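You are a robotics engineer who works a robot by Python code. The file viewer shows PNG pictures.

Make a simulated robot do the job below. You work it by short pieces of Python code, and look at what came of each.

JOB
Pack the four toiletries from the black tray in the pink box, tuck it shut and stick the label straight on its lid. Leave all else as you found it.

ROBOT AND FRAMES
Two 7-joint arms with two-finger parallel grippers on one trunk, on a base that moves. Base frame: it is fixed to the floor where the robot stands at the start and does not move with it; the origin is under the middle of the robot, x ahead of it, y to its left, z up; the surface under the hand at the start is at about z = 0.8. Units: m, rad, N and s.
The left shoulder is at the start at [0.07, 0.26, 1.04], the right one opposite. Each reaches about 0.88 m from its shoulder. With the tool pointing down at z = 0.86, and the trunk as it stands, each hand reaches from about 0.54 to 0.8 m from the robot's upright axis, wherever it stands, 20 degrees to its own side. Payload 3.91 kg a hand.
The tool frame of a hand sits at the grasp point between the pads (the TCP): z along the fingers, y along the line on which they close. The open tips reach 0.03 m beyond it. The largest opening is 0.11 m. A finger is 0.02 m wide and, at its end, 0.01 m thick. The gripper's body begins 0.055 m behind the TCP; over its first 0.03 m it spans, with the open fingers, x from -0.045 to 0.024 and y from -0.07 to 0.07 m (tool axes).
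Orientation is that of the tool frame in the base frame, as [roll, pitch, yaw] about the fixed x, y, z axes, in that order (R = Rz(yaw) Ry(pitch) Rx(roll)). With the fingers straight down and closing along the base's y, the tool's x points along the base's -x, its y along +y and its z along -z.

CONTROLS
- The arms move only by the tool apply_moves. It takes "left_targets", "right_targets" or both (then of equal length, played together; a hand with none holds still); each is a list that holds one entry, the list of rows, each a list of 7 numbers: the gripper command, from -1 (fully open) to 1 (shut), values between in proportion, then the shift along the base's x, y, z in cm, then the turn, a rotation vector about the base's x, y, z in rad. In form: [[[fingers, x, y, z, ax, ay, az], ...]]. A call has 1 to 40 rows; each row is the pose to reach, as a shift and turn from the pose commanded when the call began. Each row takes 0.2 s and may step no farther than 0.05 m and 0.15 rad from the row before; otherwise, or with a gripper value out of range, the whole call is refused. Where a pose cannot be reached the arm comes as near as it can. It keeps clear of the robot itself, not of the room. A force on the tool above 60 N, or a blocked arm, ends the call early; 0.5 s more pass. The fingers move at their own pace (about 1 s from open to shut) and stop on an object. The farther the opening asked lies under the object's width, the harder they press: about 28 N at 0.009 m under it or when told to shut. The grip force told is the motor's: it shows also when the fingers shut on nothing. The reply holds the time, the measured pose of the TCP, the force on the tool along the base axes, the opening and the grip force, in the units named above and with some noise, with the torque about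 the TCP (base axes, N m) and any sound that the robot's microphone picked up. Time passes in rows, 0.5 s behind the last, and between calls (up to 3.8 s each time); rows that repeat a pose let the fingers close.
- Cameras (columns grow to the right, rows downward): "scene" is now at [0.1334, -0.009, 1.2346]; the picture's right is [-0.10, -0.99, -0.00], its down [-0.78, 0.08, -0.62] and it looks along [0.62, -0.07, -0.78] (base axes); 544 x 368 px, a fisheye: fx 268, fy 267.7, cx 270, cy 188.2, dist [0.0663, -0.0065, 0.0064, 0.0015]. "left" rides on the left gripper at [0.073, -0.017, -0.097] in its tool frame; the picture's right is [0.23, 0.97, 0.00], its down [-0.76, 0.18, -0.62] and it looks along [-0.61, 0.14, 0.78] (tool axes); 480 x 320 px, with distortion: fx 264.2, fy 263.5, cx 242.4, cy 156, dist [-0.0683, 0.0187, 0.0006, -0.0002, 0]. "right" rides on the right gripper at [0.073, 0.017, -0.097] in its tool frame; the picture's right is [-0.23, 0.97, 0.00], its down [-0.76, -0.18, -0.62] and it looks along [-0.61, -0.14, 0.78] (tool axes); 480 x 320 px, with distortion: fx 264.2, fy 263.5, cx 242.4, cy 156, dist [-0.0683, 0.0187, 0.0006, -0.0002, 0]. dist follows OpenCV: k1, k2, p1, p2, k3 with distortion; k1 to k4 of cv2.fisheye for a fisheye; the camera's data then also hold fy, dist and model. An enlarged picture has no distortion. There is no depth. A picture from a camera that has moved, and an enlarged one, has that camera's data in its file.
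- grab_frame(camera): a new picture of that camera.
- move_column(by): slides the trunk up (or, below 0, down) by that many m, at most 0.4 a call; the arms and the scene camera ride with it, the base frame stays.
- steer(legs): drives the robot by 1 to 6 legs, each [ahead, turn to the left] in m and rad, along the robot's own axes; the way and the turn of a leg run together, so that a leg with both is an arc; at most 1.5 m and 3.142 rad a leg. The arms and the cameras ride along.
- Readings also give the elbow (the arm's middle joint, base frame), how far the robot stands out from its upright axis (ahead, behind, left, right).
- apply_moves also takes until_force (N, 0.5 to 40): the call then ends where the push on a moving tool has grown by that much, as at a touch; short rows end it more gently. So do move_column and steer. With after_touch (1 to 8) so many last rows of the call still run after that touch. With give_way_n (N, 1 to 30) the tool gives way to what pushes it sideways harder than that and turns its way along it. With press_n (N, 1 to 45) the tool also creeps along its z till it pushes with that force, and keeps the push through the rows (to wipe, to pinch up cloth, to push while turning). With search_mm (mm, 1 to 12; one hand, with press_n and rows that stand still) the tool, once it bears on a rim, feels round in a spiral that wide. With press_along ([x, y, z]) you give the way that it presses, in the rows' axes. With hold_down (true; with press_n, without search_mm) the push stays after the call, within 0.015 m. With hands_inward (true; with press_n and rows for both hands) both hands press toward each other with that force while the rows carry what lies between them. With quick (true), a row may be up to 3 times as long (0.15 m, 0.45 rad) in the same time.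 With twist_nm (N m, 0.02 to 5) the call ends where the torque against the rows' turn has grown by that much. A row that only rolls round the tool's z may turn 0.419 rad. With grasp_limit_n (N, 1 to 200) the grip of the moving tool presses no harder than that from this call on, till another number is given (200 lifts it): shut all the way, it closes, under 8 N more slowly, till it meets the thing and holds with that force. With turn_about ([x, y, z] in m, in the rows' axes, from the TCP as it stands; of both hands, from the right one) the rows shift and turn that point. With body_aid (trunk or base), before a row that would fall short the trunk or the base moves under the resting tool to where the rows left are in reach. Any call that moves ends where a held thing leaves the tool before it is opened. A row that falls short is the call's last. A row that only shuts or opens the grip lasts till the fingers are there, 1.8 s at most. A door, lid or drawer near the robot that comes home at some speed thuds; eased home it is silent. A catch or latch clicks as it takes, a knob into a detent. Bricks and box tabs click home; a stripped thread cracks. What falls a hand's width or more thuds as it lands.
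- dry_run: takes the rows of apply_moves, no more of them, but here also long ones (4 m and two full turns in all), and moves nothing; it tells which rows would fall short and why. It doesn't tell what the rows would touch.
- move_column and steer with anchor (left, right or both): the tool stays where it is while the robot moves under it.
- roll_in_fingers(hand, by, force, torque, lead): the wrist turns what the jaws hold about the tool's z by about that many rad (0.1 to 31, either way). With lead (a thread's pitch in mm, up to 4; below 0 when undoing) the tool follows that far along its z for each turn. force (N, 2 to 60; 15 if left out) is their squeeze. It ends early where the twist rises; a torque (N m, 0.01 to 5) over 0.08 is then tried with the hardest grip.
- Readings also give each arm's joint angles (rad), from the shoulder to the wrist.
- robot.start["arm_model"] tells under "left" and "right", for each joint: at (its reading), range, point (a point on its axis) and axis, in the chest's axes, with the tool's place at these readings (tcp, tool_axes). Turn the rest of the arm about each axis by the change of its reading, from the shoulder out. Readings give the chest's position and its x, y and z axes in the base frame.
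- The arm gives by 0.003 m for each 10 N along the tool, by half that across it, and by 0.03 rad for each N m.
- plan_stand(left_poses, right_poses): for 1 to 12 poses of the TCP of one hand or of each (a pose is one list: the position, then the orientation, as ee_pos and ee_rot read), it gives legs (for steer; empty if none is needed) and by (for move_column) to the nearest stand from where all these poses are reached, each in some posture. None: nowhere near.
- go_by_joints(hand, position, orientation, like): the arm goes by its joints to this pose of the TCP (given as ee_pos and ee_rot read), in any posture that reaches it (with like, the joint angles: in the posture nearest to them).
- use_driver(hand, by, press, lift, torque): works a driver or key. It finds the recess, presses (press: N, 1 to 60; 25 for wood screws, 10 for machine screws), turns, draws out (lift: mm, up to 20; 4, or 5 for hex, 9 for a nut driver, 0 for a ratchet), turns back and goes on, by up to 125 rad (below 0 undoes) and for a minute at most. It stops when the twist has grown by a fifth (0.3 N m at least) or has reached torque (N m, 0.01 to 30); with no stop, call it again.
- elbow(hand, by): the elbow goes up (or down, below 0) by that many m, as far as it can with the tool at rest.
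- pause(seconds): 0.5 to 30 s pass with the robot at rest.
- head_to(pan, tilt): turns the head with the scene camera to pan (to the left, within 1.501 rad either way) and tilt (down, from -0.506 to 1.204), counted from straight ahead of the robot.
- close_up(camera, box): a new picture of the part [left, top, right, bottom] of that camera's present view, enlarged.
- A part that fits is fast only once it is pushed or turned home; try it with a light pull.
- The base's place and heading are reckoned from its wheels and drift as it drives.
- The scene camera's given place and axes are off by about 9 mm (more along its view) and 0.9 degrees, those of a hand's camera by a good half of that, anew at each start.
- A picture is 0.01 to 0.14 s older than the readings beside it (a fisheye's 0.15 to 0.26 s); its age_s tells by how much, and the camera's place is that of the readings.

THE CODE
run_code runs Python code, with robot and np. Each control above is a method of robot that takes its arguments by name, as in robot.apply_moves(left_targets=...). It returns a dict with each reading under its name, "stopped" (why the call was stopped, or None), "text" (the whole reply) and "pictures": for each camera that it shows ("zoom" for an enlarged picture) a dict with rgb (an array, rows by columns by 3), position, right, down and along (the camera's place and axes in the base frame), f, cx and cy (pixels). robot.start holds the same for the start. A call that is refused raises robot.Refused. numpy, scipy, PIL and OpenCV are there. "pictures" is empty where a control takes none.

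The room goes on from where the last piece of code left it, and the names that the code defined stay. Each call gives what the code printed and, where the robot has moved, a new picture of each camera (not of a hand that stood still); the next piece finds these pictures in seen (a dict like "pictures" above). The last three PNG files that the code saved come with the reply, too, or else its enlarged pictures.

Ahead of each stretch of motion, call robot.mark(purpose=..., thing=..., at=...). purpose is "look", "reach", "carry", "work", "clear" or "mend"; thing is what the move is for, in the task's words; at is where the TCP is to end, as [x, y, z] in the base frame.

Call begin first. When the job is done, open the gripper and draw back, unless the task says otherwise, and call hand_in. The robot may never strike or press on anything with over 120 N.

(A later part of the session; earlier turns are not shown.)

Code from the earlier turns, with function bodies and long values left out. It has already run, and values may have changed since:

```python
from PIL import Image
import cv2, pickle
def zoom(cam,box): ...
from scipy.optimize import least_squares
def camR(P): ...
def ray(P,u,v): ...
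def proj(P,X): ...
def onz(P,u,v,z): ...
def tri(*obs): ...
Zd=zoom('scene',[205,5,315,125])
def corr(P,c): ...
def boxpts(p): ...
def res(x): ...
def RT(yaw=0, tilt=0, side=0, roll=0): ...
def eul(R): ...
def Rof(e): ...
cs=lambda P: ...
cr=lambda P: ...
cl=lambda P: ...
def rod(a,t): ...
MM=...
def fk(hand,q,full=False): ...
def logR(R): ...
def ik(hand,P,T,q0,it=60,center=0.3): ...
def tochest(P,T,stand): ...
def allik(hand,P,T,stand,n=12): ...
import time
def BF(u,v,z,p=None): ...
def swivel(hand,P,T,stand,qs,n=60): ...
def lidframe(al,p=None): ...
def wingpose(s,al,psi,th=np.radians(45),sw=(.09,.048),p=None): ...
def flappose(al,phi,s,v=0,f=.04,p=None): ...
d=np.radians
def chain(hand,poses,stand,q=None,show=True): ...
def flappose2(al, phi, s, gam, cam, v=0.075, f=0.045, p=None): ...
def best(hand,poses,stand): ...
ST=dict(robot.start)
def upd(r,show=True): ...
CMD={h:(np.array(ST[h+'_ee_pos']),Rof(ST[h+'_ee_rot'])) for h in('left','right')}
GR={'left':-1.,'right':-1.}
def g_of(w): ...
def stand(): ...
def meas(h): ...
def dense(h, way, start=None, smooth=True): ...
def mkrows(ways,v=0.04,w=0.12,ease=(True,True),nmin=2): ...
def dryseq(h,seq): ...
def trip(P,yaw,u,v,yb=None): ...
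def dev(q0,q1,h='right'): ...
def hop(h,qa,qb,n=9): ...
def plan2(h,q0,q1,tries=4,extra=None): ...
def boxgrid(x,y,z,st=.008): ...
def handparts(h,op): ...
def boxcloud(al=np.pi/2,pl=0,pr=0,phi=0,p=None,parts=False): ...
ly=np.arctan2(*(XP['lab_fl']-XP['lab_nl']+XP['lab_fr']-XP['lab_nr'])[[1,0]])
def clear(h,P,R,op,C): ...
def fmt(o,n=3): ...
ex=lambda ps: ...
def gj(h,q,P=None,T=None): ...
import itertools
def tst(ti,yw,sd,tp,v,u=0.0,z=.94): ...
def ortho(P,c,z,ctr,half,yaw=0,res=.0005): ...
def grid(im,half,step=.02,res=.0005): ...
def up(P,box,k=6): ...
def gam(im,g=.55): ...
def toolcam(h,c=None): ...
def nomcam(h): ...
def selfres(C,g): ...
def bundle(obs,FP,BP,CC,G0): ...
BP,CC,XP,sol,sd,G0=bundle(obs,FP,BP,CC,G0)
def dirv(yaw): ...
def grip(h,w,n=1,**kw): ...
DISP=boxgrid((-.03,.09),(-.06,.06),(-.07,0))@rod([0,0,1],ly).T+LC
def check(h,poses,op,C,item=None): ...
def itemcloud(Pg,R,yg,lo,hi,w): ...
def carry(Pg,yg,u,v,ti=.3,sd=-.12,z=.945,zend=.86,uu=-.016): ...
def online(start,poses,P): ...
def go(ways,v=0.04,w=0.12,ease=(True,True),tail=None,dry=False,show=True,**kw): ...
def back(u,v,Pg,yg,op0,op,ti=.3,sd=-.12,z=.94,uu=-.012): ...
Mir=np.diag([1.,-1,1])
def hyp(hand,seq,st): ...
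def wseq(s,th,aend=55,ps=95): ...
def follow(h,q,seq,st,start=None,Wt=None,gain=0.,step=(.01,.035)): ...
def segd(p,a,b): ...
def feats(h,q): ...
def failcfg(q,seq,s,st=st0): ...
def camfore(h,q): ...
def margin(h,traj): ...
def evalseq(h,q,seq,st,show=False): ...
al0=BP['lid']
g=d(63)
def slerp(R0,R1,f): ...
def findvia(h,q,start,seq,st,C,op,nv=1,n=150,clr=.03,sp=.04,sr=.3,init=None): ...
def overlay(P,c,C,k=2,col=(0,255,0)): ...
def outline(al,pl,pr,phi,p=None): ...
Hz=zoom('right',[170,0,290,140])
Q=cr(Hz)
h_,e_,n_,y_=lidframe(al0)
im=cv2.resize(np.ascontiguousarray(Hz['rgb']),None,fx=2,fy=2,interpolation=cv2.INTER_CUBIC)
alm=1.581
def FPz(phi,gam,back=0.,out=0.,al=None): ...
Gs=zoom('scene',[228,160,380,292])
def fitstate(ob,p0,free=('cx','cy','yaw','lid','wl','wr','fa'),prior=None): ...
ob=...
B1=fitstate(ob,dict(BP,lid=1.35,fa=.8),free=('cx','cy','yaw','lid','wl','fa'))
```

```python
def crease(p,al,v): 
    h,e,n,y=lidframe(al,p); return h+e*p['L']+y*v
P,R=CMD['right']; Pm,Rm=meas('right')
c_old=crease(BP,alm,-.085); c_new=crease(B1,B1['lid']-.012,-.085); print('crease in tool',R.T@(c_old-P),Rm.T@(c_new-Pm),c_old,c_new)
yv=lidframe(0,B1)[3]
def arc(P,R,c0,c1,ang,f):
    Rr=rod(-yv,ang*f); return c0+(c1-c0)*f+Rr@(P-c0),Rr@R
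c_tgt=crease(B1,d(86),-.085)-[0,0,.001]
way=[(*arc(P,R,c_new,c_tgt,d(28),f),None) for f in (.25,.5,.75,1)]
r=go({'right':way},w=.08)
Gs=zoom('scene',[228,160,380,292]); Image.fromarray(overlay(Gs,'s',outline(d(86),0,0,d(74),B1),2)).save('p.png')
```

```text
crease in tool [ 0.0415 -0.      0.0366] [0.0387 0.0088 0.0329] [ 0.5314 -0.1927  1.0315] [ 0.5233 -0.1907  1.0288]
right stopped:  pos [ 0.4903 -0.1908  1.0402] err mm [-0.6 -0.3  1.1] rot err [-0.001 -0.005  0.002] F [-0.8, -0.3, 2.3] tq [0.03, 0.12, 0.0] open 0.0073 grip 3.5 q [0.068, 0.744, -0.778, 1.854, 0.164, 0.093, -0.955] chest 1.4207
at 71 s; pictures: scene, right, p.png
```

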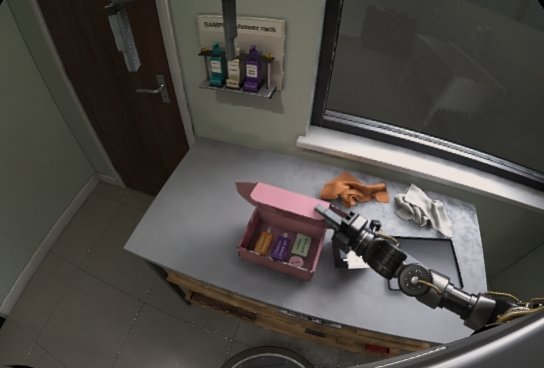

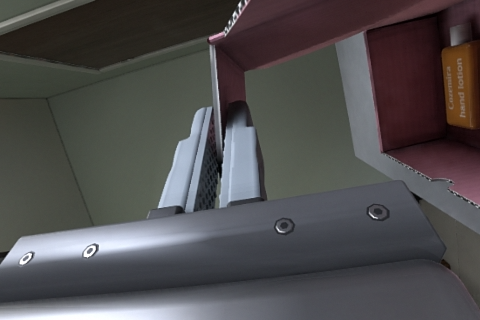

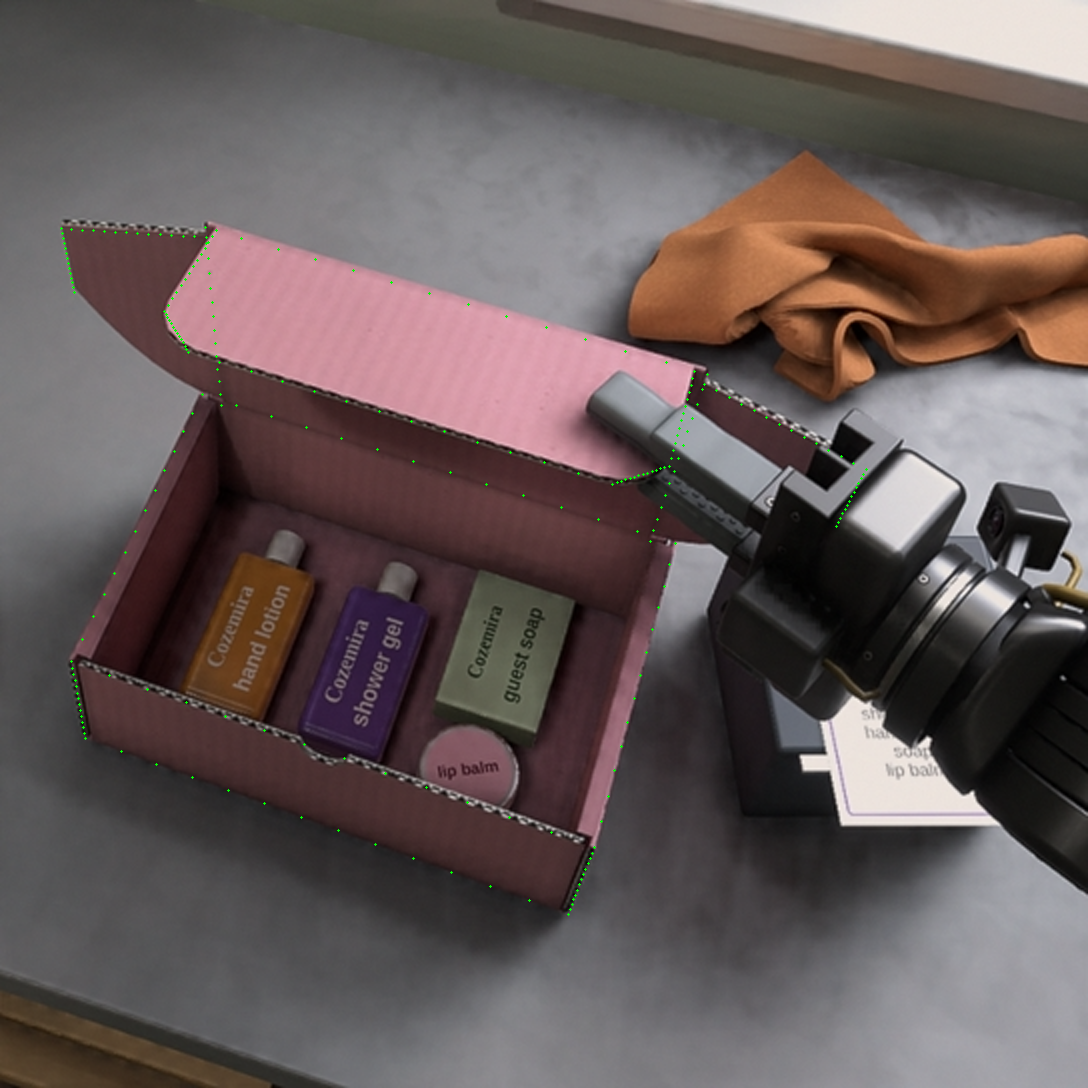

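```python
P,R=CMD['right']; c0=crease(B1,d(86.5),-.085); ub_=dirv(B1['yaw'])
def polar(X,c): v=X-c; return np.hypot(v@ub_,v[2]),np.degrees(np.arctan2(-v@ub_,v[2]))
K=np.array([.0095,-.0037,.03]); fK,aK=polar(P+R@K,c0); print(fK,aK)
way=[]
for f in (.25,.5,.75,1):
    Kt=arc(P+R@K,R,c0,c0,d(108.5-aK),f)[0]; R2=rod(-yv,d(20)*f)@R; way.append((Kt-R2@K,R2,.0075+.0025*f))
C=boxcloud(d(87),0,0,d(108),B1); C.pop('flap'); C['disp']=DISP; print(fmt(clear('right',*way[-1][:2],.01,C),5))
way=[(a,b,None) for a,b,c in way]
r=go({'right':way},w=.06)
Gs=zoom('scene',[228,160,380,292]); Image.fromarray(overlay(Gs,'s',outline(d(87),0,0,d(108),B1),2)).save('p.png')
```

```text
0.02882983426352094 69.57006560943698
fingers-lid 24 cam-wingR 27 body-wingR 33 fingers-wingR 35 body-walls 46
right stopped: stopped in row 4 (right hand): the held thing left the tool; the comma pos [ 0.4903 -0.1902  1.0356] err mm [-2.1  1.1 22.9] rot err [ 0.104  0.223 -0.004] F [-0.3, 0.1, 1.5] tq [-0.01, 0.06, -0.04] open 0.0071 grip 1.8 q [0.059, 0.724, -0.789, 1.819, 0.199, 0.15, -1.059] chest 1.4206
at 72 s; pictures: scene, right, p.png
```

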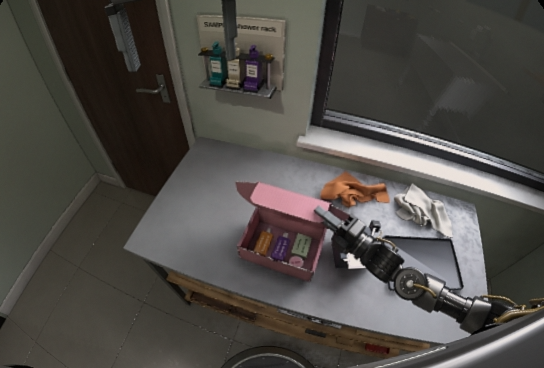

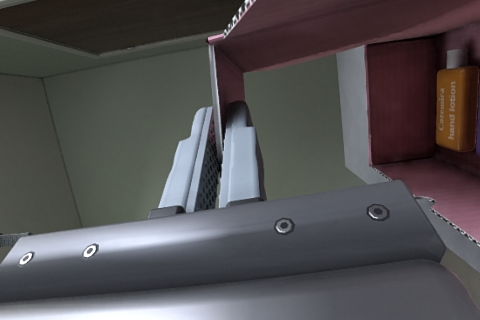

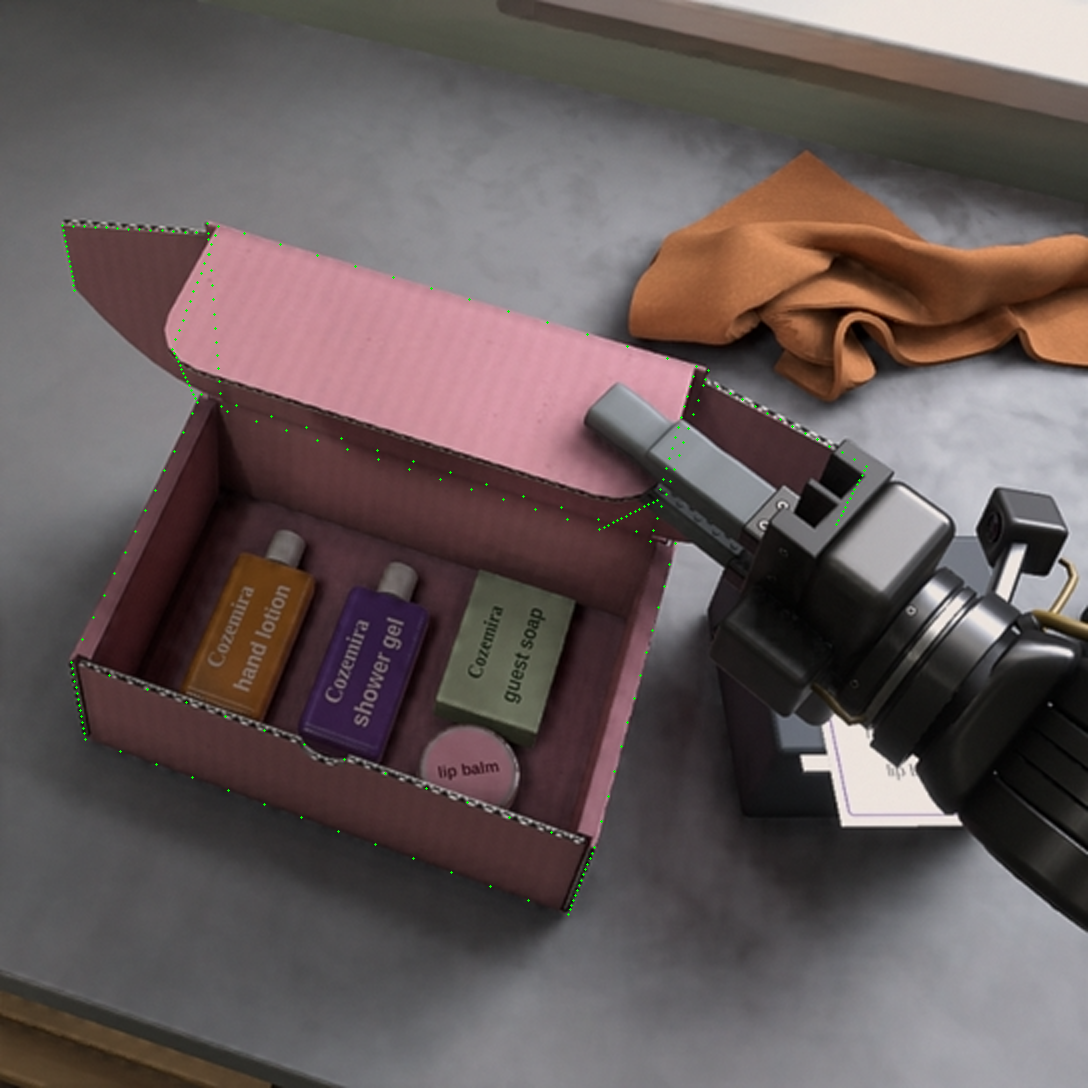

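```python
print(r['stopped']); print(CMD['right'][0], GR['right'])
rest=[w for w in way[1:]]
r=go({'right':rest},w=.06)
print(r['stopped'])
Gs=zoom('scene',[228,160,380,292]); Image.fromarray(overlay(Gs,'s',outline(d(87),0,0,d(108),B1),2)).save('p.png')
```

```text
stopped in row 4 (right hand): the held thing left the tool; the commanded pose is now the measured one
[ 0.4903 -0.1902  1.0356] 0.8909090909090909
right stopped:  pos [ 0.4906 -0.1919  1.0147] err mm [-1.8 -0.6  2. ] rot err [ 0.01  -0.009  0.001] F [-0.3, 0.0, 5.2] tq [0.08, -0.12, 0.0] open 0.0072 grip 2.4 q [0.073, 0.663, -0.826, 1.649, 0.272, 0.38, -1.276] chest 1.4207
None
at 74 s; pictures: scene, right, p.png
```

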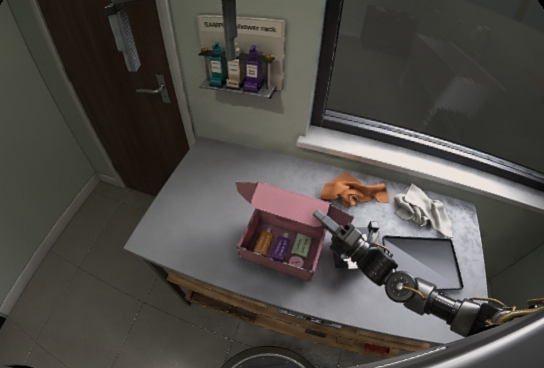

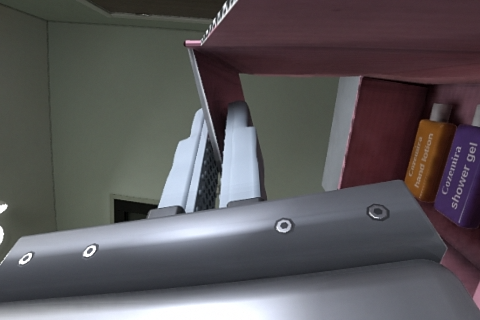

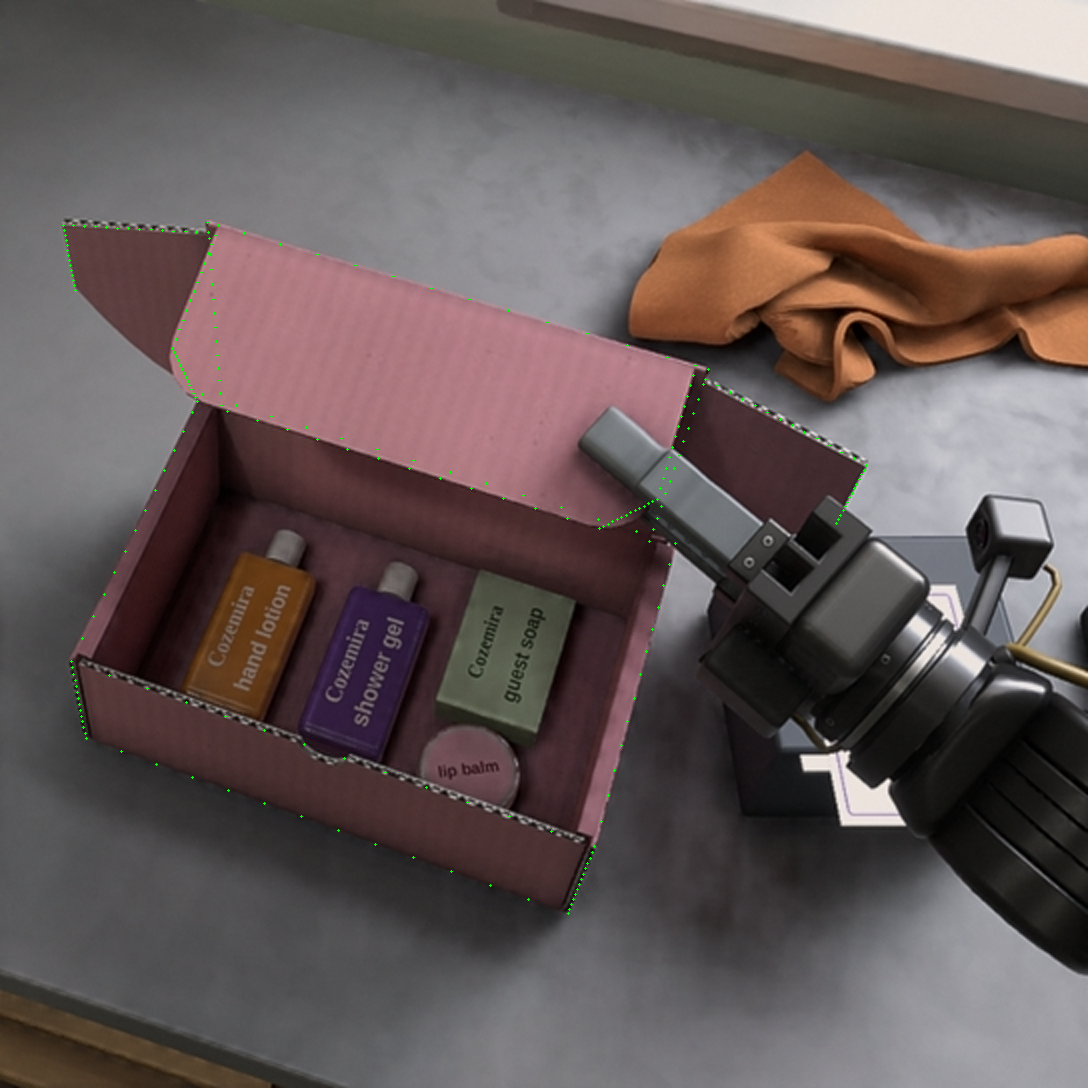

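```python
P,R=CMD['right']
Pa=P-R[:,1]*.016; Pb_=Pa-R[:,2]*.055
robot.mark(purpose='clear',thing='tuck flap of the pink box',at=Pb_.tolist())
r=go({'right':[(P-R[:,1]*.002,R,.025),(Pa,R,.045),(Pb_,R,.045)]},v=.012)
Gs=zoom('scene',[228,160,380,292]); Hr=robot.grab_frame(camera='right')['pictures']['right']
Image.fromarray(overlay(Gs,'s',outline(d(87),0,0,d(80),B1),2)).save('p.png'); Image.fromarray(overlay(Hr,'r',outline(d(87),0,0,d(80),B1),2)).save('o.png')
```

```text
right stopped:  pos [ 0.446  -0.2247  1.021 ] err mm [-0.3 -0.8 -1.2] rot err [ 0.002 -0.    -0.002] F [0.4, 0.5, 0.2] tq [0.02, -0.01, -0.06] open 0.0453 grip 0.0 q [-0.054, 0.775, -0.798, 1.765, 0.326, 0.401, -1.269] chest 1.4208
at 76 s; pictures: scene, right, p.png, o.png
```

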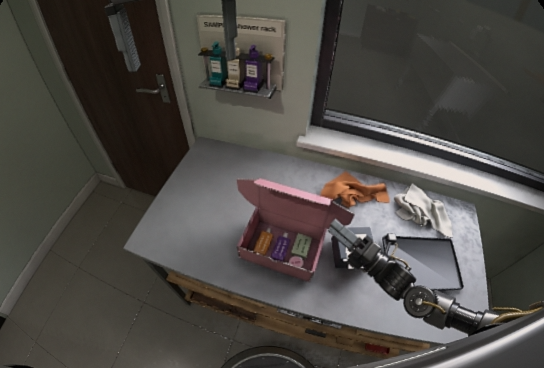

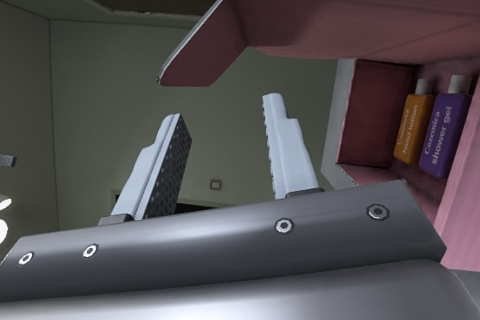

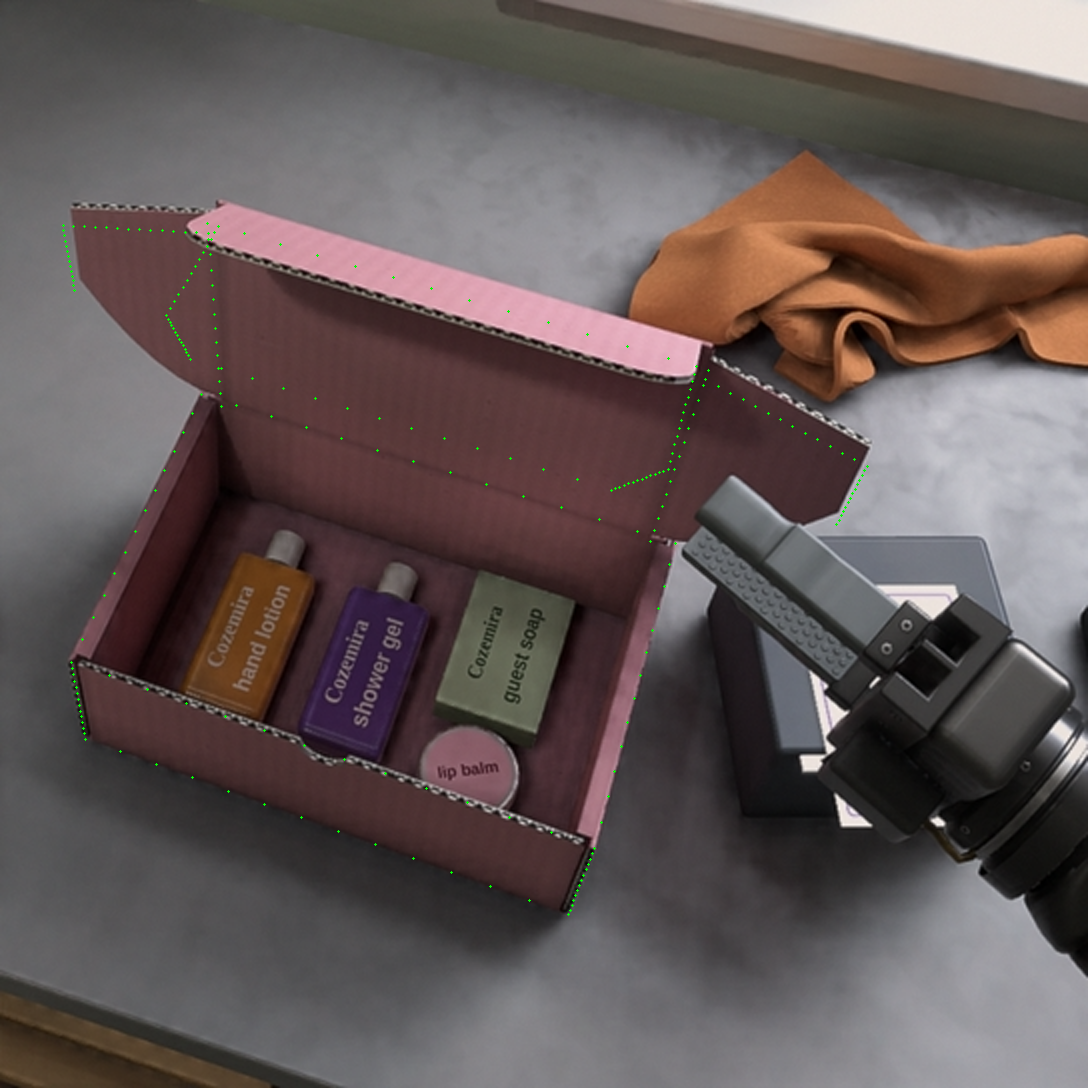

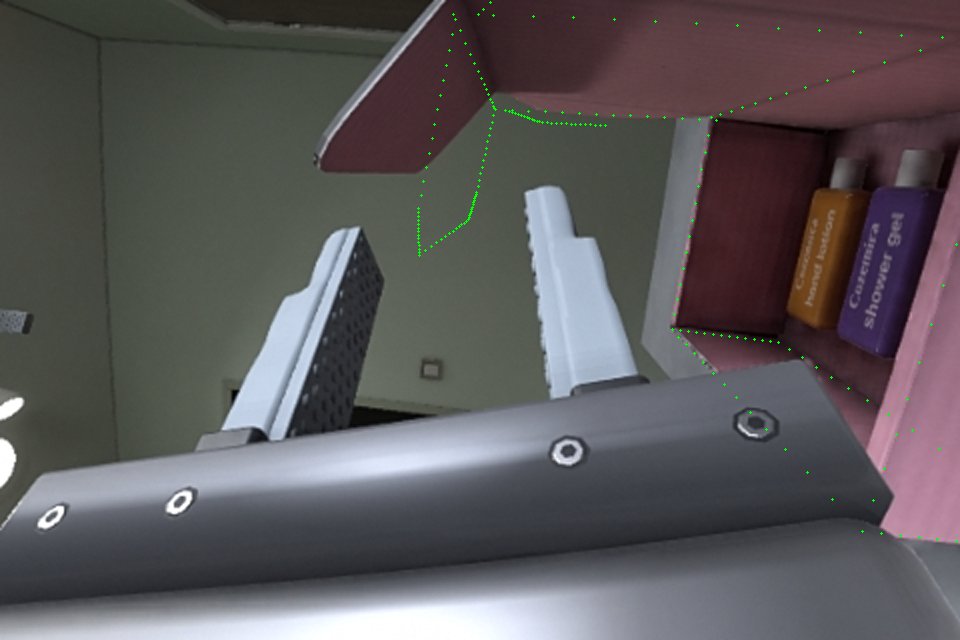

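```python
ob=[('s',Gs,n,u/2,v/2,w) for n,u,v,w in [('FLt',70,660,1),('FLb',88,736,1),('FRt',594,848,1),('FRb',568,909,1),('BLt',198,396,1),('BRt',674,545,1),('w1L',72,208,1),('w2L',78,278,1),('w1R',869,446,1),('w2R',838,511,1),('lid1L',216,203,.7),('lid1R',712,346,.7),('f2L',203,243,.3),('f2R',668,381,.3)]]
ob+=[('r',Hr,'FLt',672/2,328/2,.5),('r',Hr,'BLt',710/2,119/2,.5),('r',Hr,'f2R',320/2,170/2,.2),('r',Hr,'f2L',415/2,173/2,.2)]
B1=fitstate(ob,dict(B1,lid=1.6,fa=.8))
Image.fromarray(overlay(Gs,'s',outline(B1['lid'],B1['wl'],B1['wr'],B1['fa'],B1),2)).save('p.png')
h_,e_,n_,y_=lidframe(BP['lid'],BP); res=.0004
V,Sg=np.meshgrid(np.arange(.19,.09,-res),np.arange(.16,-.01,-res)); X=h_+V.reshape(-1,1)*y_+Sg.reshape(-1,1)*e_
uv=proj(cs(Zd),X).astype(np.float32).reshape(*V.shape,2); im=cv2.remap(np.ascontiguousarray(Zd['rgb']),uv[...,0],uv[...,1],cv2.INTER_CUBIC); im=gam(im,.6)
for k in np.arange(0,.09,.01): im[::3,int(round((.19-BP['hw']-k)/res))]=(0,255,255)
for k in np.arange(0,.16,.01): im[int(round((.16-k)/res)),::3]=(0,255,255)
Image.fromarray(cv2.resize(im,None,fx=2,fy=2)).save('o.png')
```

```text
{'cx': 0.5199, 'cy': -0.0942, 'yaw': np.float64(-25.9), 'lid': np.float64(91.3), 'wl': np.float64(-1.8), 'wr': np.float64(-0.8), 'fa': np.float64(53.2)} sd [0.001 0.001 0.004 0.011 0.027 0.026 0.03 ] res [ 0.1  0.4 -0.9  0.6 -0.1 -0.5 -0.2  1.1  0.7 -0.7  0.  -0.8 -0.2 -0.1  0.4  0.2  0.  -0.1 -0.1  0.1 -0.1  0.1  0.2  0.2  0.8  0.6 -2.1 -0.4 -0.5  0.5  0.
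 -1.  -0.1 -0.2  0.1  0.1]
at 76 s; pictures: p.png, o.png
```

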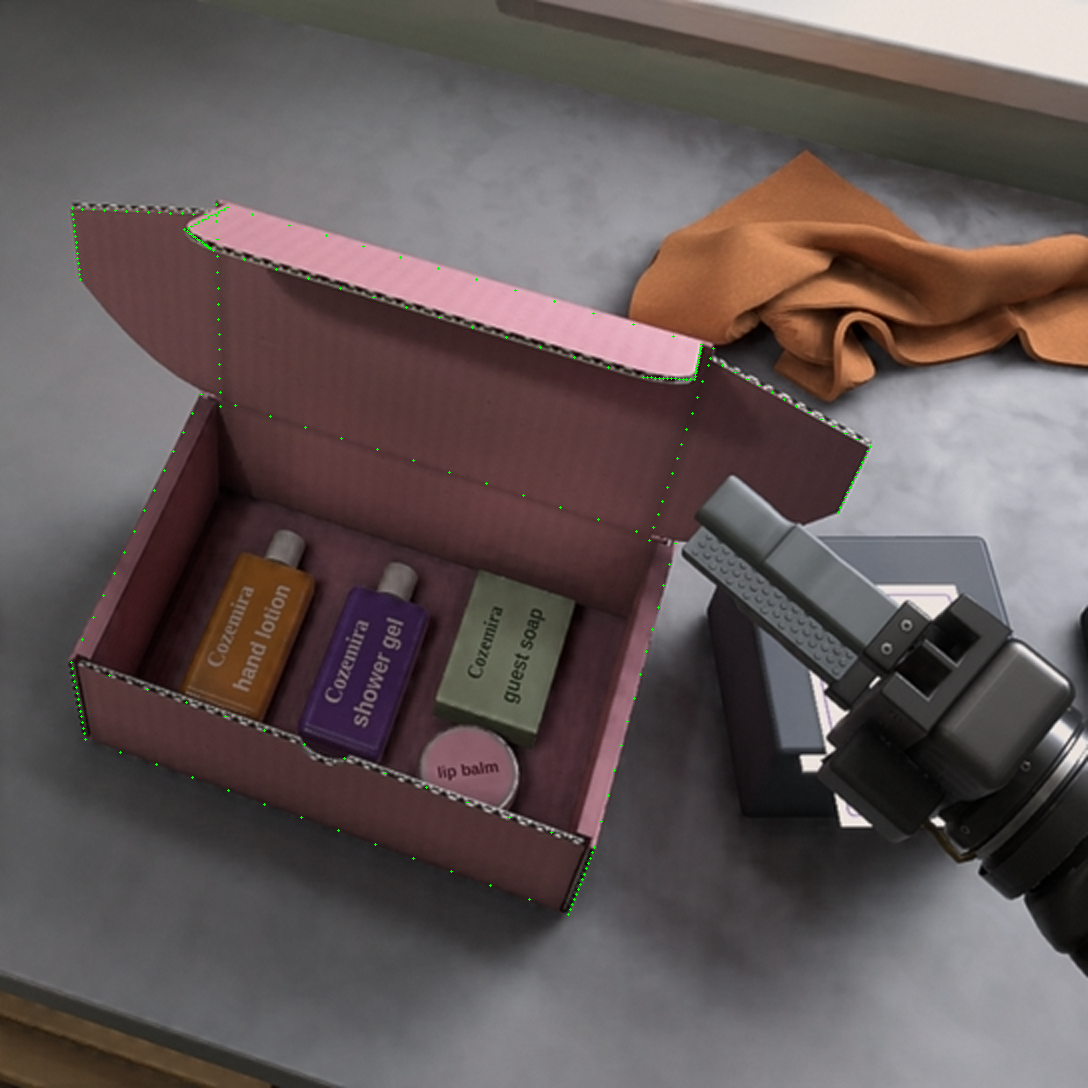

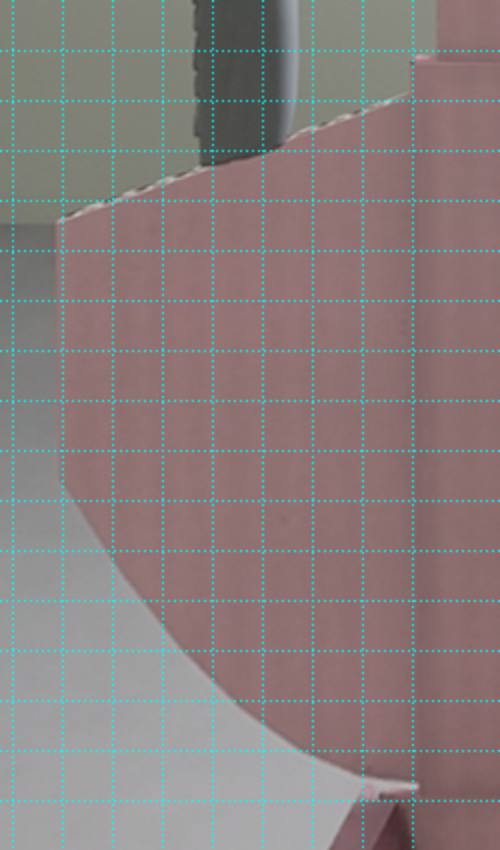

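```python
qR=np.array(ST['right_joint angles']); qL=np.array(ST['left_joint angles']); st0=stand()
SW=(.094,.044)
def boxmix(pa,pb,f): return dict(pa,**{k:pa[k]+(pb[k]-pa[k])*f for k in('cx','cy','yaw')})
def wingseq(s,th,pa,pb,a0=d(90.6),aend=d(42),ps=d(94),n1=4,n2=3):
    L=[wingpose(s,a0,ps*i/n1,th,SW,boxmix(pa,pb,i/n1)) for i in range(n1+1)]
    return L+[wingpose(s,a0+(aend-a0)*i/n2,ps,th,SW,pb) for i in range(1,n2+1)]
def postures(h,P,T,st,n=10,mm=.1):
    out=[]; rg=MM[h]['rg']
    for q,m in allik(h,P,T,st,n):
        for x in swivel(h,P,T,st,q,30)[::4]:
            if np.minimum(x-rg[:,0],rg[:,1]-x).min()>mm and x[1]>-.1 and not any(np.abs(x-o).max()<.3 for o in out): out.append(x)
    return out
t0=time.time()
for th in (38,46):
  for dyaw,du in ((0,0),(.045,-.025),(.2,0)):
    pb=dict(B1,yaw=B1['yaw']+dyaw,cx=B1['cx']+du*.9,cy=B1['cy']-du*.43)
    for h,s in(('right',-1),('left',1)):
        sq=wingseq(s,d(th),B1,pb); rs=sorted([(evalseq(h,q,sq,st0),q) for q in postures(h,*sq[0],st0,5)],key=lambda x:-x[0][0])
        print(th,dyaw,du,h,[(round(x[0][0],2),x[0][1],x[1].round(1).tolist()) for x in rs[:2]])
print(time.time()-t0)
```

```text
38 0 0 right [(np.float64(-0.05), 6, [0.5, 0.7, -0.4, 1.6, -1.3, -0.2, 0.7]), (np.float64(-0.4), 7, [1.4, 0.9, -2.1, 1.7, -0.3, 0.1, 1.2])]
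38 0 0 left []
38 0.045 -0.025 right [(np.float64(-0.06), 7, [0.8, 1.0, -1.1, 1.7, -0.8, -0.1, 0.9]), (np.float64(-0.07), 7, [0.5, 0.7, -0.4, 1.6, -1.3, -0.2, 0.7])]
38 0.045 -0.025 left []
38 0.2 0 right [(np.float64(-0.04), 7, [0.5, 0.7, -0.4, 1.6, -1.3, -0.2, 0.7]), (np.float64(-0.04), 5, [1.4, 0.9, -2.1, 1.7, -0.3, 0.1, 1.2])]
38 0.2 0 left []
46 0 0 right [(np.float64(-0.06), 7, [1.1, 1.0, -1.8, 1.7, -0.3, 0.1, 1.0]), (np.float64(-0.07), 6, [0.7, 1.0, -1.1, 1.7, -0.7, 0.1, 0.8])]
46 0 0 left []
46 0.045 -0.025 right [(np.float64(-0.02), 2, [0.7, 1.0, -1.1, 1.7, -0.7, 0.1, 0.8]), (np.float64(-0.07), 7, [1.5, 0.9, -2.5, 1.7, 0.1, 0.1, 1.2])]
46 0.045 -0.025 left []
46 0.2 0 right [(np.float64(0.02), 5, [0.4, 0.8, -0.4, 1.6, -1.1, -0.1, 0.6]), (np.float64(-0.05), 5, [0.5, 0.9, -0.8, 1.6, -0.9, 0.0, 0.7])]
46 0.2 0 left []
5.521214485168457
at 76 s; pictures: none, as the robot has not moved
```

```python
def bestposture(h,sq,st,n=3):
    rs=[]; rg=MM[h]['rg']; p,t=tochest(*sq[0],st); sg=1 if h=='right' else -1
    seeds=[np.array([.6,.9,-.8,1.6,-.8,0,.8])]
    if h=='left': seeds=[seeds[0]*SGN]
    q,e,m=ik(h,p,t,seeds[0])
    if e>.002: return (-1,0,0,q),q
    for x in swivel(h,*sq[0],st,q,16)[::3]:
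        if np.minimum(x-rg[:,0],rg[:,1]-x).min()>.05 and x[1]>-.1:
            out,traj=follow(h,x,sq,st,step=(.02,.07)); e=max(o[1] for o in out); m=margin(h,traj); rs.append(((m[0] if e<.004 else -e,m[1],m[2],out[-1][0]),x))
    return max(rs,key=lambda x:x[0][0]) if rs else ((-1,0,0,q),q)
# mirror signs
qq=np.array([.6,.9,-.8,1.6,-.8,.3,.8]); p,t=fk('right',qq)
for SGN in itertools.product((1,-1),repeat=3):
    SGN=np.array([1,1,1,1,*SGN]); p2,t2=fk('left',qq*SGN)
    if np.linalg.norm(p2-Mir@p)<.01 and np.abs(t2-Mir@t@Mir).max()<.05: print('mirror',SGN); break
t0=time.time(); ub_=dirv(B1['yaw']); vb_=dirv(B1['yaw']+np.pi/2); cb_=np.array([B1['cx'],B1['cy'],0]); print('now: dist',cb_@ub_,'lateral',cb_@vb_)
for th in (40,48):
  for cz_ in (1.42,1.32):
    for dist in (.5,.56,.62):
        row=[]
        for lat in (-.14,-.07,0,.07,.14):
            b=cb_-dist*ub_-lat*vb_; st=(b[0],b[1],B1['yaw'],cz_); (m,j,cf,qe),q=bestposture('right',wingseq(-1,d(th),B1,B1),st); row.append('%.2f(%d)'%(m,j))
        print(th,cz_,dist,row)
print(time.time()-t0)
```

```text
mirror [1 1 1 1 1 1 1]
now: dist 0.508727219851773 lateral 0.1427591441479297
40 1.42 0.5 ['0.00(5)', '-0.09(3)', '-0.05(3)', '0.00(3)', '-0.02(2)']
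40 1.42 0.56 ['0.01(5)', '-0.12(3)', '-0.05(7)', '-0.02(2)', '-0.00(2)']
40 1.42 0.62 ['-1.00(0)', '0.02(5)', '-0.07(3)', '-0.03(2)', '-1.00(0)']
40 1.32 0.5 ['-0.15(7)', '-0.11(7)', '-0.09(7)', '-0.28(2)', '-0.30(2)']
40 1.32 0.56 ['-0.14(7)', '-0.05(3)', '-0.03(7)', '-0.04(5)', '-0.03(7)']
40 1.32 0.62 ['0.01(5)', '-0.04(3)', '0.01(7)', '0.01(7)', '-0.04(2)']
48 1.42 0.5 ['0.17(5)', '0.07(5)', '0.04(5)', '-0.04(2)', '-0.02(2)']
48 1.42 0.56 ['0.01(5)', '0.00(5)', '0.01(5)', '-0.04(2)', '-0.01(2)']
48 1.42 0.62 ['-1.00(0)', '-1.00(0)', '-1.00(0)', '-1.00(0)', '-1.00(0)']
48 1.32 0.5 ['-0.15(6)', '-0.18(7)', '-0.13(7)', '-0.33(7)', '-0.05(2)']
48 1.32 0.56 ['-0.14(6)', '-0.09(7)', '-0.04(7)', '-0.02(7)', '-0.03(2)']
48 1.32 0.62 ['0.01(5)', '-0.06(3)', '-0.02(7)', '0.03(2)', '-0.10(2)']
26.435280561447144
at 76 s; pictures: none, as the robot has not moved
```

```python
for th,dist,lat in ((48,.5,-.14),(48,.5,0),(55,.52,0)):
    b=cb_-dist*ub_-lat*vb_; st=(b[0],b[1],B1['yaw'],1.42); sq=wingseq(-1,d(th),B1,B1); (m,j,cf,qe),q=bestposture('right',sq,st); print(th,dist,lat,m,j,cf); evalseq('right',q,sq,st,True)
    print(' free IK:'); chain('right',sq,st,q)
```

```text
48 0.5 -0.14 0.17447890459291426 5 0.12581437457534142
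    [ 0.511 -0.283  0.997] [ 1.07  0.64 -1.26  0.75 -1.28  0.58  0.01] 0.0 [ 0.36 -0.46 -0.15]
    [ 0.49  -0.267  0.998] [ 0.64  0.87 -0.79  1.41 -0.96  0.15  0.6 ] 0.0 [ 0.24 -0.53 -0.2 ]
    [ 0.477 -0.243  0.998] [ 0.36  0.9  -0.65  1.78 -0.67 -0.27  0.95] 0.0 [ 0.18 -0.55 -0.22]
    [ 0.474 -0.216  0.998] [ 0.22  0.8  -0.63  1.98 -0.43 -0.78  1.09] 0.0 [ 0.15 -0.52 -0.26]
    [ 0.483 -0.191  0.998] [ 0.24  0.61 -0.93  2.02  0.53 -1.21  0.61] 0.0 [ 0.17 -0.46 -0.31]
    [ 0.456 -0.178  0.975] [ 0.16  0.6  -1.16  1.94  1.05 -0.75  0.35] 0.0 [ 0.13 -0.45 -0.32]
    [ 0.437 -0.168  0.945] [ 0.07  0.53 -1.22  1.69  1.16 -0.29  0.47] 0.0 [ 0.1  -0.43 -0.34]
    [ 0.425 -0.163  0.91 ] [ 0.04  0.36 -1.19  1.23  1.29  0.14  0.74] 0.0 [ 0.1  -0.37 -0.36]
 free IK:
    right [ 0.51 -0.28  1.  ] [ 1.22  0.74 -1.79  1.01 -0.74  0.8   0.45] 0.0 0.73
    right [ 0.49 -0.27  1.  ] [ 0.97  0.98 -1.46  1.48 -0.54  0.3   0.84] 0.0 0.93
    right [ 0.48 -0.24  1.  ] [ 0.75  1.05 -1.33  1.8  -0.32 -0.21  1.12] 0.0 0.72
    right [ 0.47 -0.22  1.  ] [ 0.61  0.97 -1.27  1.99 -0.14 -0.75  1.29] 0.0 0.53
    right [ 0.48 -0.19  1.  ] [ 0.59  0.78 -1.38  2.02  0.37 -1.25  1.14] 0.0 0.49
    right [ 0.46 -0.18  0.98] [-0.01  0.49 -0.86  1.95  0.85 -0.7   0.26] 0.0 0.56
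    right [ 0.44 -0.17  0.95] [-0.2   0.35 -0.68  1.74  0.74 -0.13  0.29] 0.0 0.72
    right [ 0.43 -0.16  0.91] [-0.21  0.19 -0.55  1.37  0.71  0.45  0.4 ] 0.0 0.59
48 0.5 0 0.04060461519083147 5 0.11196139685092364
    [ 0.511 -0.283  0.997] [ 0.85  0.46 -0.73  0.99 -1.37  0.05  0.18] 0.0 [ 0.35 -0.41 -0.21]
    [ 0.49  -0.267  0.998] [ 0.52  0.54 -0.51  1.53 -1.13 -0.26  0.64] 0.0 [ 0.26 -0.44 -0.28]
    [ 0.477 -0.243  0.998] [ 0.3   0.49 -0.45  1.83 -0.88 -0.67  0.87] 0.0 [ 0.2  -0.42 -0.32]
    [ 0.474 -0.216  0.998] [ 0.15  0.35 -0.58  1.97 -0.2  -1.09  0.6 ] 0.0 [ 0.15 -0.37 -0.35]
    [ 0.483 -0.191  0.998] [ 0.28  0.08 -1.03  1.82  1.42 -1.11 -0.36] 0.0 [ 0.19 -0.27 -0.36]
    [ 0.456 -0.178  0.975] [ 0.16  0.19 -1.17  1.78  1.25 -0.7  -0.  ] 0.0 [ 0.14 -0.3  -0.37]
    [ 0.437 -0.168  0.945] [ 0.1   0.19 -1.27  1.53  1.26 -0.27  0.27] 0.0 [ 0.12 -0.3  -0.37]
    [ 0.425 -0.163  0.91 ] [ 0.07  0.05 -1.24  1.03  1.34  0.17  0.62] 0.0 [ 0.11 -0.25 -0.38]
 free IK:
    right [ 0.51 -0.28  1.  ] [ 1.13  0.61 -1.56  1.21 -0.76  0.47  0.61] 0.0 0.7
    right [ 0.49 -0.27  1.  ] [ 0.94  0.77 -1.41  1.62 -0.54 -0.02  0.97] 0.0 0.9
    right [ 0.48 -0.24  1.  ] [ 0.77  0.78 -1.34  1.87 -0.36 -0.54  1.19] 0.0 0.65
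    right [ 0.47 -0.22  1.  ] [ 0.64  0.64 -1.32  1.97 -0.09 -1.06  1.22] 0.0 0.54
    right [ 0.48 -0.19  1.  ] [ 0.87  0.44 -1.73  1.91  0.26 -1.51  1.5 ] 0.0 0.49
    right [ 0.46 -0.18  0.98] [ 1.17  0.2  -2.28  1.86 -0.35 -1.72  2.66] 0.0 0.28
    right [ 0.44 -0.17  0.95] [ 1.08  0.   -2.54  1.65 -0.36 -1.96  2.95] 0.0 0.03
    right [ 0.43 -0.16  0.91] [ 0.9  -0.11 -2.57  1.27 -0.39 -2.01  3.  ] 0.045 0.0
55 0.52 0 0.09507526298036593 2 0.12818622562734167
    [ 0.51  -0.285  0.994] [ 0.98  0.46 -1.06  0.8  -1.2   0.44  0.14] 0.0 [ 0.37 -0.4  -0.18]
    [ 0.488 -0.268  0.995] [ 0.58  0.61 -0.7   1.45 -0.91 -0.04  0.61] 0.0 [ 0.27 -0.46 -0.26]
    [ 0.475 -0.244  0.995] [ 0.33  0.58 -0.62  1.78 -0.59 -0.5   0.79] 0.0 [ 0.2  -0.45 -0.3 ]
    [ 0.472 -0.216  0.995] [ 0.16  0.39 -0.68  1.91  0.03 -0.91  0.5 ] 0.0 [ 0.15 -0.39 -0.35]
    [ 0.481 -0.189  0.995] [ 0.2   0.07 -0.93  1.78  1.15 -0.93 -0.19] 0.0 [ 0.16 -0.26 -0.37]
    [ 0.455 -0.177  0.972] [ 0.1   0.14 -1.04  1.69  1.09 -0.5   0.06] 0.0 [ 0.12 -0.29 -0.37]
    [ 0.436 -0.168  0.942] [ 0.05  0.12 -1.1   1.4   1.13 -0.04  0.31] 0.0 [ 0.1  -0.28 -0.38]
    [ 0.426 -0.163  0.907] [ 0.07 -0.11 -0.94  0.77  1.25  0.53  0.71] 0.0 [ 0.12 -0.2  -0.37]
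 free IK:
    right [ 0.51 -0.29  0.99] [ 1.12  0.56 -1.6   1.02 -0.69  0.68  0.56] 0.0 0.78
    right [ 0.49 -0.27  0.99] [ 0.87  0.75 -1.35  1.51 -0.46  0.12  0.89] 0.0 1.0
    right [ 0.47 -0.24  0.99] [ 0.68  0.77 -1.27  1.79 -0.22 -0.43  1.04] 0.0 0.72
    right [ 0.47 -0.22  1.  ] [ 0.51  0.61 -1.25  1.91  0.23 -0.93  0.87] 0.0 0.61
    right [ 0.48 -0.19  1.  ] [ 0.13  0.   -0.8   1.79  1.07 -0.88 -0.27] 0.0 0.4
    right [ 0.46 -0.18  0.97] [-0.02  0.05 -0.82  1.71  0.9  -0.41 -0.04] 0.0 0.45
    right [ 0.44 -0.17  0.94] [-0.09  0.02 -0.79  1.45  0.85  0.11  0.15] 0.0 0.42
    right [ 0.43 -0.16  0.91] [-0.07 -0.15 -0.53  1.01  0.75  0.76  0.29] 0.0 0.25
at 76 s; pictures: none, as the robot has not moved
```

```python
PATH=[(0,90.6),(25,88.5),(50,84.5),(72,80),(88,76),(94,69),(94,57),(94,45)]
def wingseq(s,th,pa,pb,path=None,flip=False):
    path=path or PATH; L=[wingpose(s,d(a),d(b),th,SW,boxmix(pa,pb,min(1,b/88))) for b,a in path]
    return [(P,T@np.diag([-1.,-1,1])) for P,T in L] if flip else L
t0=time.time()
for th in (44,52):
  for hd in (-.25,-.35,-.45):
    for dyaw in (0,.15,.3):
        st=(0.0009,-.0005,hd,1.42); pb=dict(B1,yaw=B1['yaw']+dyaw); o=[]
        for h,s in(('right',-1),('left',1)):
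            (m,j,cf,qe),q=bestposture(h,wingseq(s,d(th),B1,pb),st); o.append('%s %.2f(%d)'%(h,m,j))
        print(th,hd,dyaw,o)
for th in (44,52):
    for dist in (.48,.52,.55):
        row=[]
        for lat in (-.1,-.05,0,.05,.1):
            b=cb_-dist*ub_-lat*vb_; st=(b[0],b[1],B1['yaw'],1.42); (m,j,cf,qe),q=bestposture('right',wingseq(-1,d(th),B1,B1),st); row.append('%.2f(%d)'%(m,j))
        print(th,dist,row)
print(time.time()-t0)
```

```text
44 -0.25 0 ['right 0.00(5)', 'left 0.30(5)']
44 -0.25 0.15 ['right 0.17(2)', 'left 0.09(5)']
44 -0.25 0.3 ['right 0.27(2)', 'left 0.00(5)']
44 -0.35 0 ['right -0.03(2)', 'left 0.35(5)']
44 -0.35 0.15 ['right 0.13(2)', 'left 0.29(5)']
44 -0.35 0.3 ['right 0.23(2)', 'left 0.11(5)']
44 -0.45 0 ['right -0.03(2)', 'left 0.36(5)']
44 -0.45 0.15 ['right 0.07(2)', 'left 0.22(5)']
44 -0.45 0.3 ['right 0.18(2)', 'left 0.18(5)']
52 -0.25 0 ['right -0.13(2)', 'left 0.28(5)']
52 -0.25 0.15 ['right 0.06(2)', 'left 0.12(5)']
52 -0.25 0.3 ['right 0.19(2)', 'left 0.00(5)']
52 -0.35 0 ['right -0.02(2)', 'left 0.31(5)']
52 -0.35 0.15 ['right -0.01(2)', 'left 0.28(2)']
52 -0.35 0.3 ['right 0.14(2)', 'left 0.17(2)']
52 -0.45 0 ['right -0.02(2)', 'left 0.39(5)']
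52 -0.45 0.15 ['right -0.05(2)', 'left 0.36(2)']
52 -0.45 0.3 ['right 0.07(2)', 'left 0.24(2)']
44 0.48 ['0.36(5)', '0.32(5)', '0.23(5)', '0.19(2)', '0.06(5)']
44 0.52 ['0.33(5)', '0.24(5)', '0.24(5)', '0.16(5)', '0.04(2)']
44 0.55 ['0.36(5)', '0.23(5)', '0.25(5)', '0.15(5)', '0.03(2)']
52 0.48 ['0.40(5)', '0.30(2)', '0.20(2)', '0.11(2)', '-0.06(2)']
52 0.52 ['0.39(2)', '0.30(2)', '0.20(2)', '0.09(2)', '-0.00(2)']
52 0.55 ['0.33(2)', '0.28(2)', '0.18(2)', '0.05(2)', '-0.01(2)']
31.32710862159729
at 76 s; pictures: none, as the robot has not moved
```

```python
def AH(a,h,v,p): 
    return BF(p['D']/2-.003-a,v,p['z0']+p['H']+h,p)
def ridge(al,phi,tau,p,f=.045,roll=1,v=0,gap=None,t=.0015):
    e=np.array([np.cos(al),np.sin(al)]); no=np.array([-np.sin(al),np.cos(al)]); b=al-phi; fd=np.array([np.cos(b),np.sin(b)]); fo=np.array([-np.sin(b),np.cos(b)])
    Ef=e*p['L']+fd*f+fo*t; yy=np.array([-np.cos(tau),np.sin(tau)])
    if gap is None: gap=(t-Ef@no)/(yy@no)
    M=Ef+yy*gap/2+.03*np.array([np.sin(tau),np.cos(tau)])
    return AH(M[0],M[1],v,p),RT(p['yaw'],tau,roll=roll*np.pi/2),gap
print([round(ridge(d(a),d(114),d(t),B1)[2],4) for a,t in((38,15),(30,23),(20,33))])
def labelpose(th,roll,dep=.014):
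    R=RT(ly,np.pi/2-th,roll=roll*np.pi/2); tip=(XP['lab_nl']+XP['lab_nr'])/2+dirv(ly)*dep; return tip-.03*R[:,2],R
ly=np.arctan2(*(XP['lab_fl']-XP['lab_nl']+XP['lab_fr']-XP['lab_nr'])[[1,0]])
for hd,dyaw,thR,thL in ((-.3,.2,44,44),(-.3,.2,42,48),(-.25,.15,44,46),(-.35,.25,44,46)):
    st=(0.0009,-.0005,hd,1.42); pb=dict(B1,yaw=B1['yaw']+dyaw); print(hd,dyaw)
    for h,s,th in(('right',-1,thR),('left',1,thL)):
        sq=wingseq(s,d(th),B1,pb); pre=(sq[0][0]-.055*sq[0][1][:,2],sq[0][1]); (m,j,cf,qe),q=bestposture(h,[pre]+sq,st); print('  ',h,round(m,2),j,q.round(2),qe.round(2))
        wd=(sq[-1][0]-.045*sq[-1][1][:,2],sq[-1][1])
        for ro in(1,-1):
            if h=='left':
                R0=ridge(d(45),d(52),d(18),pb,roll=ro,gap=.055); s2=[wd,(wd[0]+dirv(pb['yaw']+np.pi/2)*.04+[0,0,.03],wd[1]),(AH(.17,.16,.09,pb),slerp(wd[1],R0[1],.6)),R0[:2]]+[ridge(d(a),d(114),d(t),pb,roll=ro)[:2] for a,t in((38,18),(20,36))]
                print('      ridge',ro,evalseq(h,qe,s2,st)[:3])
            else:
                L0=labelpose(d(13),ro); s2=[wd,(wd[0]-dirv(pb['yaw'])*.04,wd[1]),(L0[0]-dirv(ly)*.04,L0[1]),L0]
                print('      label',ro,evalseq(h,qe,s2,st)[:3], [ (x[0].round(1).tolist(),round(x[1],2)) for x in allik('right',*L0,st,6)[:2]])
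```

```text
[np.float64(0.0541), np.float64(0.0541), np.float64(0.0541)]
-0.3 0.2
   right 0.18 5 [ 0.84  0.56 -0.82  1.4  -1.23 -0.04  0.63] [ 0.17 -0.01 -1.35  1.07  1.29 -0.07  0.54]
      label 1 (np.float64(0.04278984070110603), 5, np.float64(0.179)) [([0.0, 0.5, -1.1, 1.5, 0.8, -0.1, 2.1], np.float64(0.67)), ([-0.2, 0.2, -0.4, 1.5, 0.2, 0.1, 1.7], np.float64(0.57))]
      label -1 (np.float64(0.04278984070110603), 5, np.float64(0.168)) [([0.0, 0.5, -1.1, 1.5, 0.8, -0.1, -1.1], np.float64(0.67)), ([-0.2, 0.2, -0.4, 1.5, 0.2, 0.1, -1.4], np.float64(0.59))]
   left 0.28 5 [ 1.35  0.38 -1.9   0.52 -1.09  1.    0.13] [ 0.01  0.2  -1.05  1.35  1.14  0.05  0.45]
      ridge 1 (np.float64(-0.1483714922467012), 2, np.float64(0.119))
      ridge -1 (np.float64(-0.09975790496120479), 2, np.float64(0.127))
-0.3 0.2
   right 0.07 5 [ 0.86  0.56 -0.86  1.41 -1.23 -0.06  0.67] [ 0.27  0.02 -1.57  1.07  1.4  -0.27  0.6 ]
      label 1 (np.float64(0.008392923631888705), 5, np.float64(0.172)) [([0.0, 0.5, -1.1, 1.5, 0.8, -0.1, 2.1], np.float64(0.67)), ([-0.3, 0.1, -0.3, 1.5, 0.1, 0.1, 1.6], np.float64(0.51))]
      label -1 (np.float64(0.008392923631888705), 5, np.float64(0.167)) [([0.0, 0.5, -1.1, 1.5, 0.8, -0.1, -1.1], np.float64(0.68)), ([-0.2, 0.2, -0.4, 1.5, 0.2, 0.1, -1.4], np.float64(0.58))]
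   left 0.13 5 [ 1.33  0.35 -2.01  0.45 -0.99  1.18  0.17] [-0.17  0.01 -0.55  1.36  0.7   0.38  0.21]
      ridge 1 (np.float64(0.03372385709898423), 6, np.float64(0.078))
      ridge -1 (np.float64(-0.10229407289072381), 2, np.float64(0.13))
-0.25 0.15
   right 0.13 5 [ 0.79  0.63 -0.77  1.47 -1.22 -0.05  0.66] [ 0.13 -0.03 -1.28  1.07  1.34 -0.04  0.5 ]
      label 1 (np.float64(0.00997502871029754), 5, np.float64(0.179)) [([-0.0, 0.5, -1.0, 1.5, 0.8, -0.1, 2.1], np.float64(0.66)), ([0.9, -0.3, 2.6, 1.4, 1.1, -1.9, -2.2], np.float64(0.01))]
      label -1 (np.float64(0.00997502871029754), 5, np.float64(0.17)) [([-0.0, 0.5, -1.1, 1.5, 0.8, -0.1, -1.1], np.float64(0.64)), ([0.9, -0.3, 2.5, 1.4, 1.1, -1.9, 0.9], np.float64(0.02))]
   left 0.13 5 [ 1.37  0.33 -2.1   0.57 -0.75  1.15  0.42] [ 0.21  0.24 -1.44  1.21  1.34 -0.11  0.65]
      ridge 1 (np.float64(0.006772401651494286), 5, np.float64(0.112))
      ridge -1 (np.float64(-0.09057372066280028), 2, np.float64(0.124))
-0.35 0.25
   right 0.21 2 [ 0.89  0.5  -0.87  1.33 -1.23 -0.03  0.6 ] [ 0.21  0.01 -1.39  1.07  1.22 -0.06  0.56]
      label 1 (np.float64(0.11290471792276024), 5, np.float64(0.179)) [([0.1, 0.4, -1.1, 1.5, 0.8, -0.1, 2.1], np.float64(0.69)), ([0.9, -0.3, 2.6, 1.4, 1.2, -1.8, -2.4], np.float64(0.0))]
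      label -1 (np.float64(0.11290471792276024), 5, np.float64(0.168)) [([0.0, 0.4, -1.1, 1.5, 0.7, -0.1, -1.1], np.float64(0.75)), ([-0.2, 0.2, -0.5, 1.5, 0.3, 0.1, -1.4], np.float64(0.63))]
   left 0.23 5 [ 1.32  0.49 -1.8   0.61 -1.11  0.95  0.11] [-0.02  0.16 -1.02  1.3   1.23  0.09  0.46]
      ridge 1 (np.float64(-0.10738510830466523), 2, np.float64(0.132))
      ridge -1 (np.float64(-0.10547076560020738), 2, np.float64(0.131))
at 76 s; pictures: none, as the robot has not moved
```

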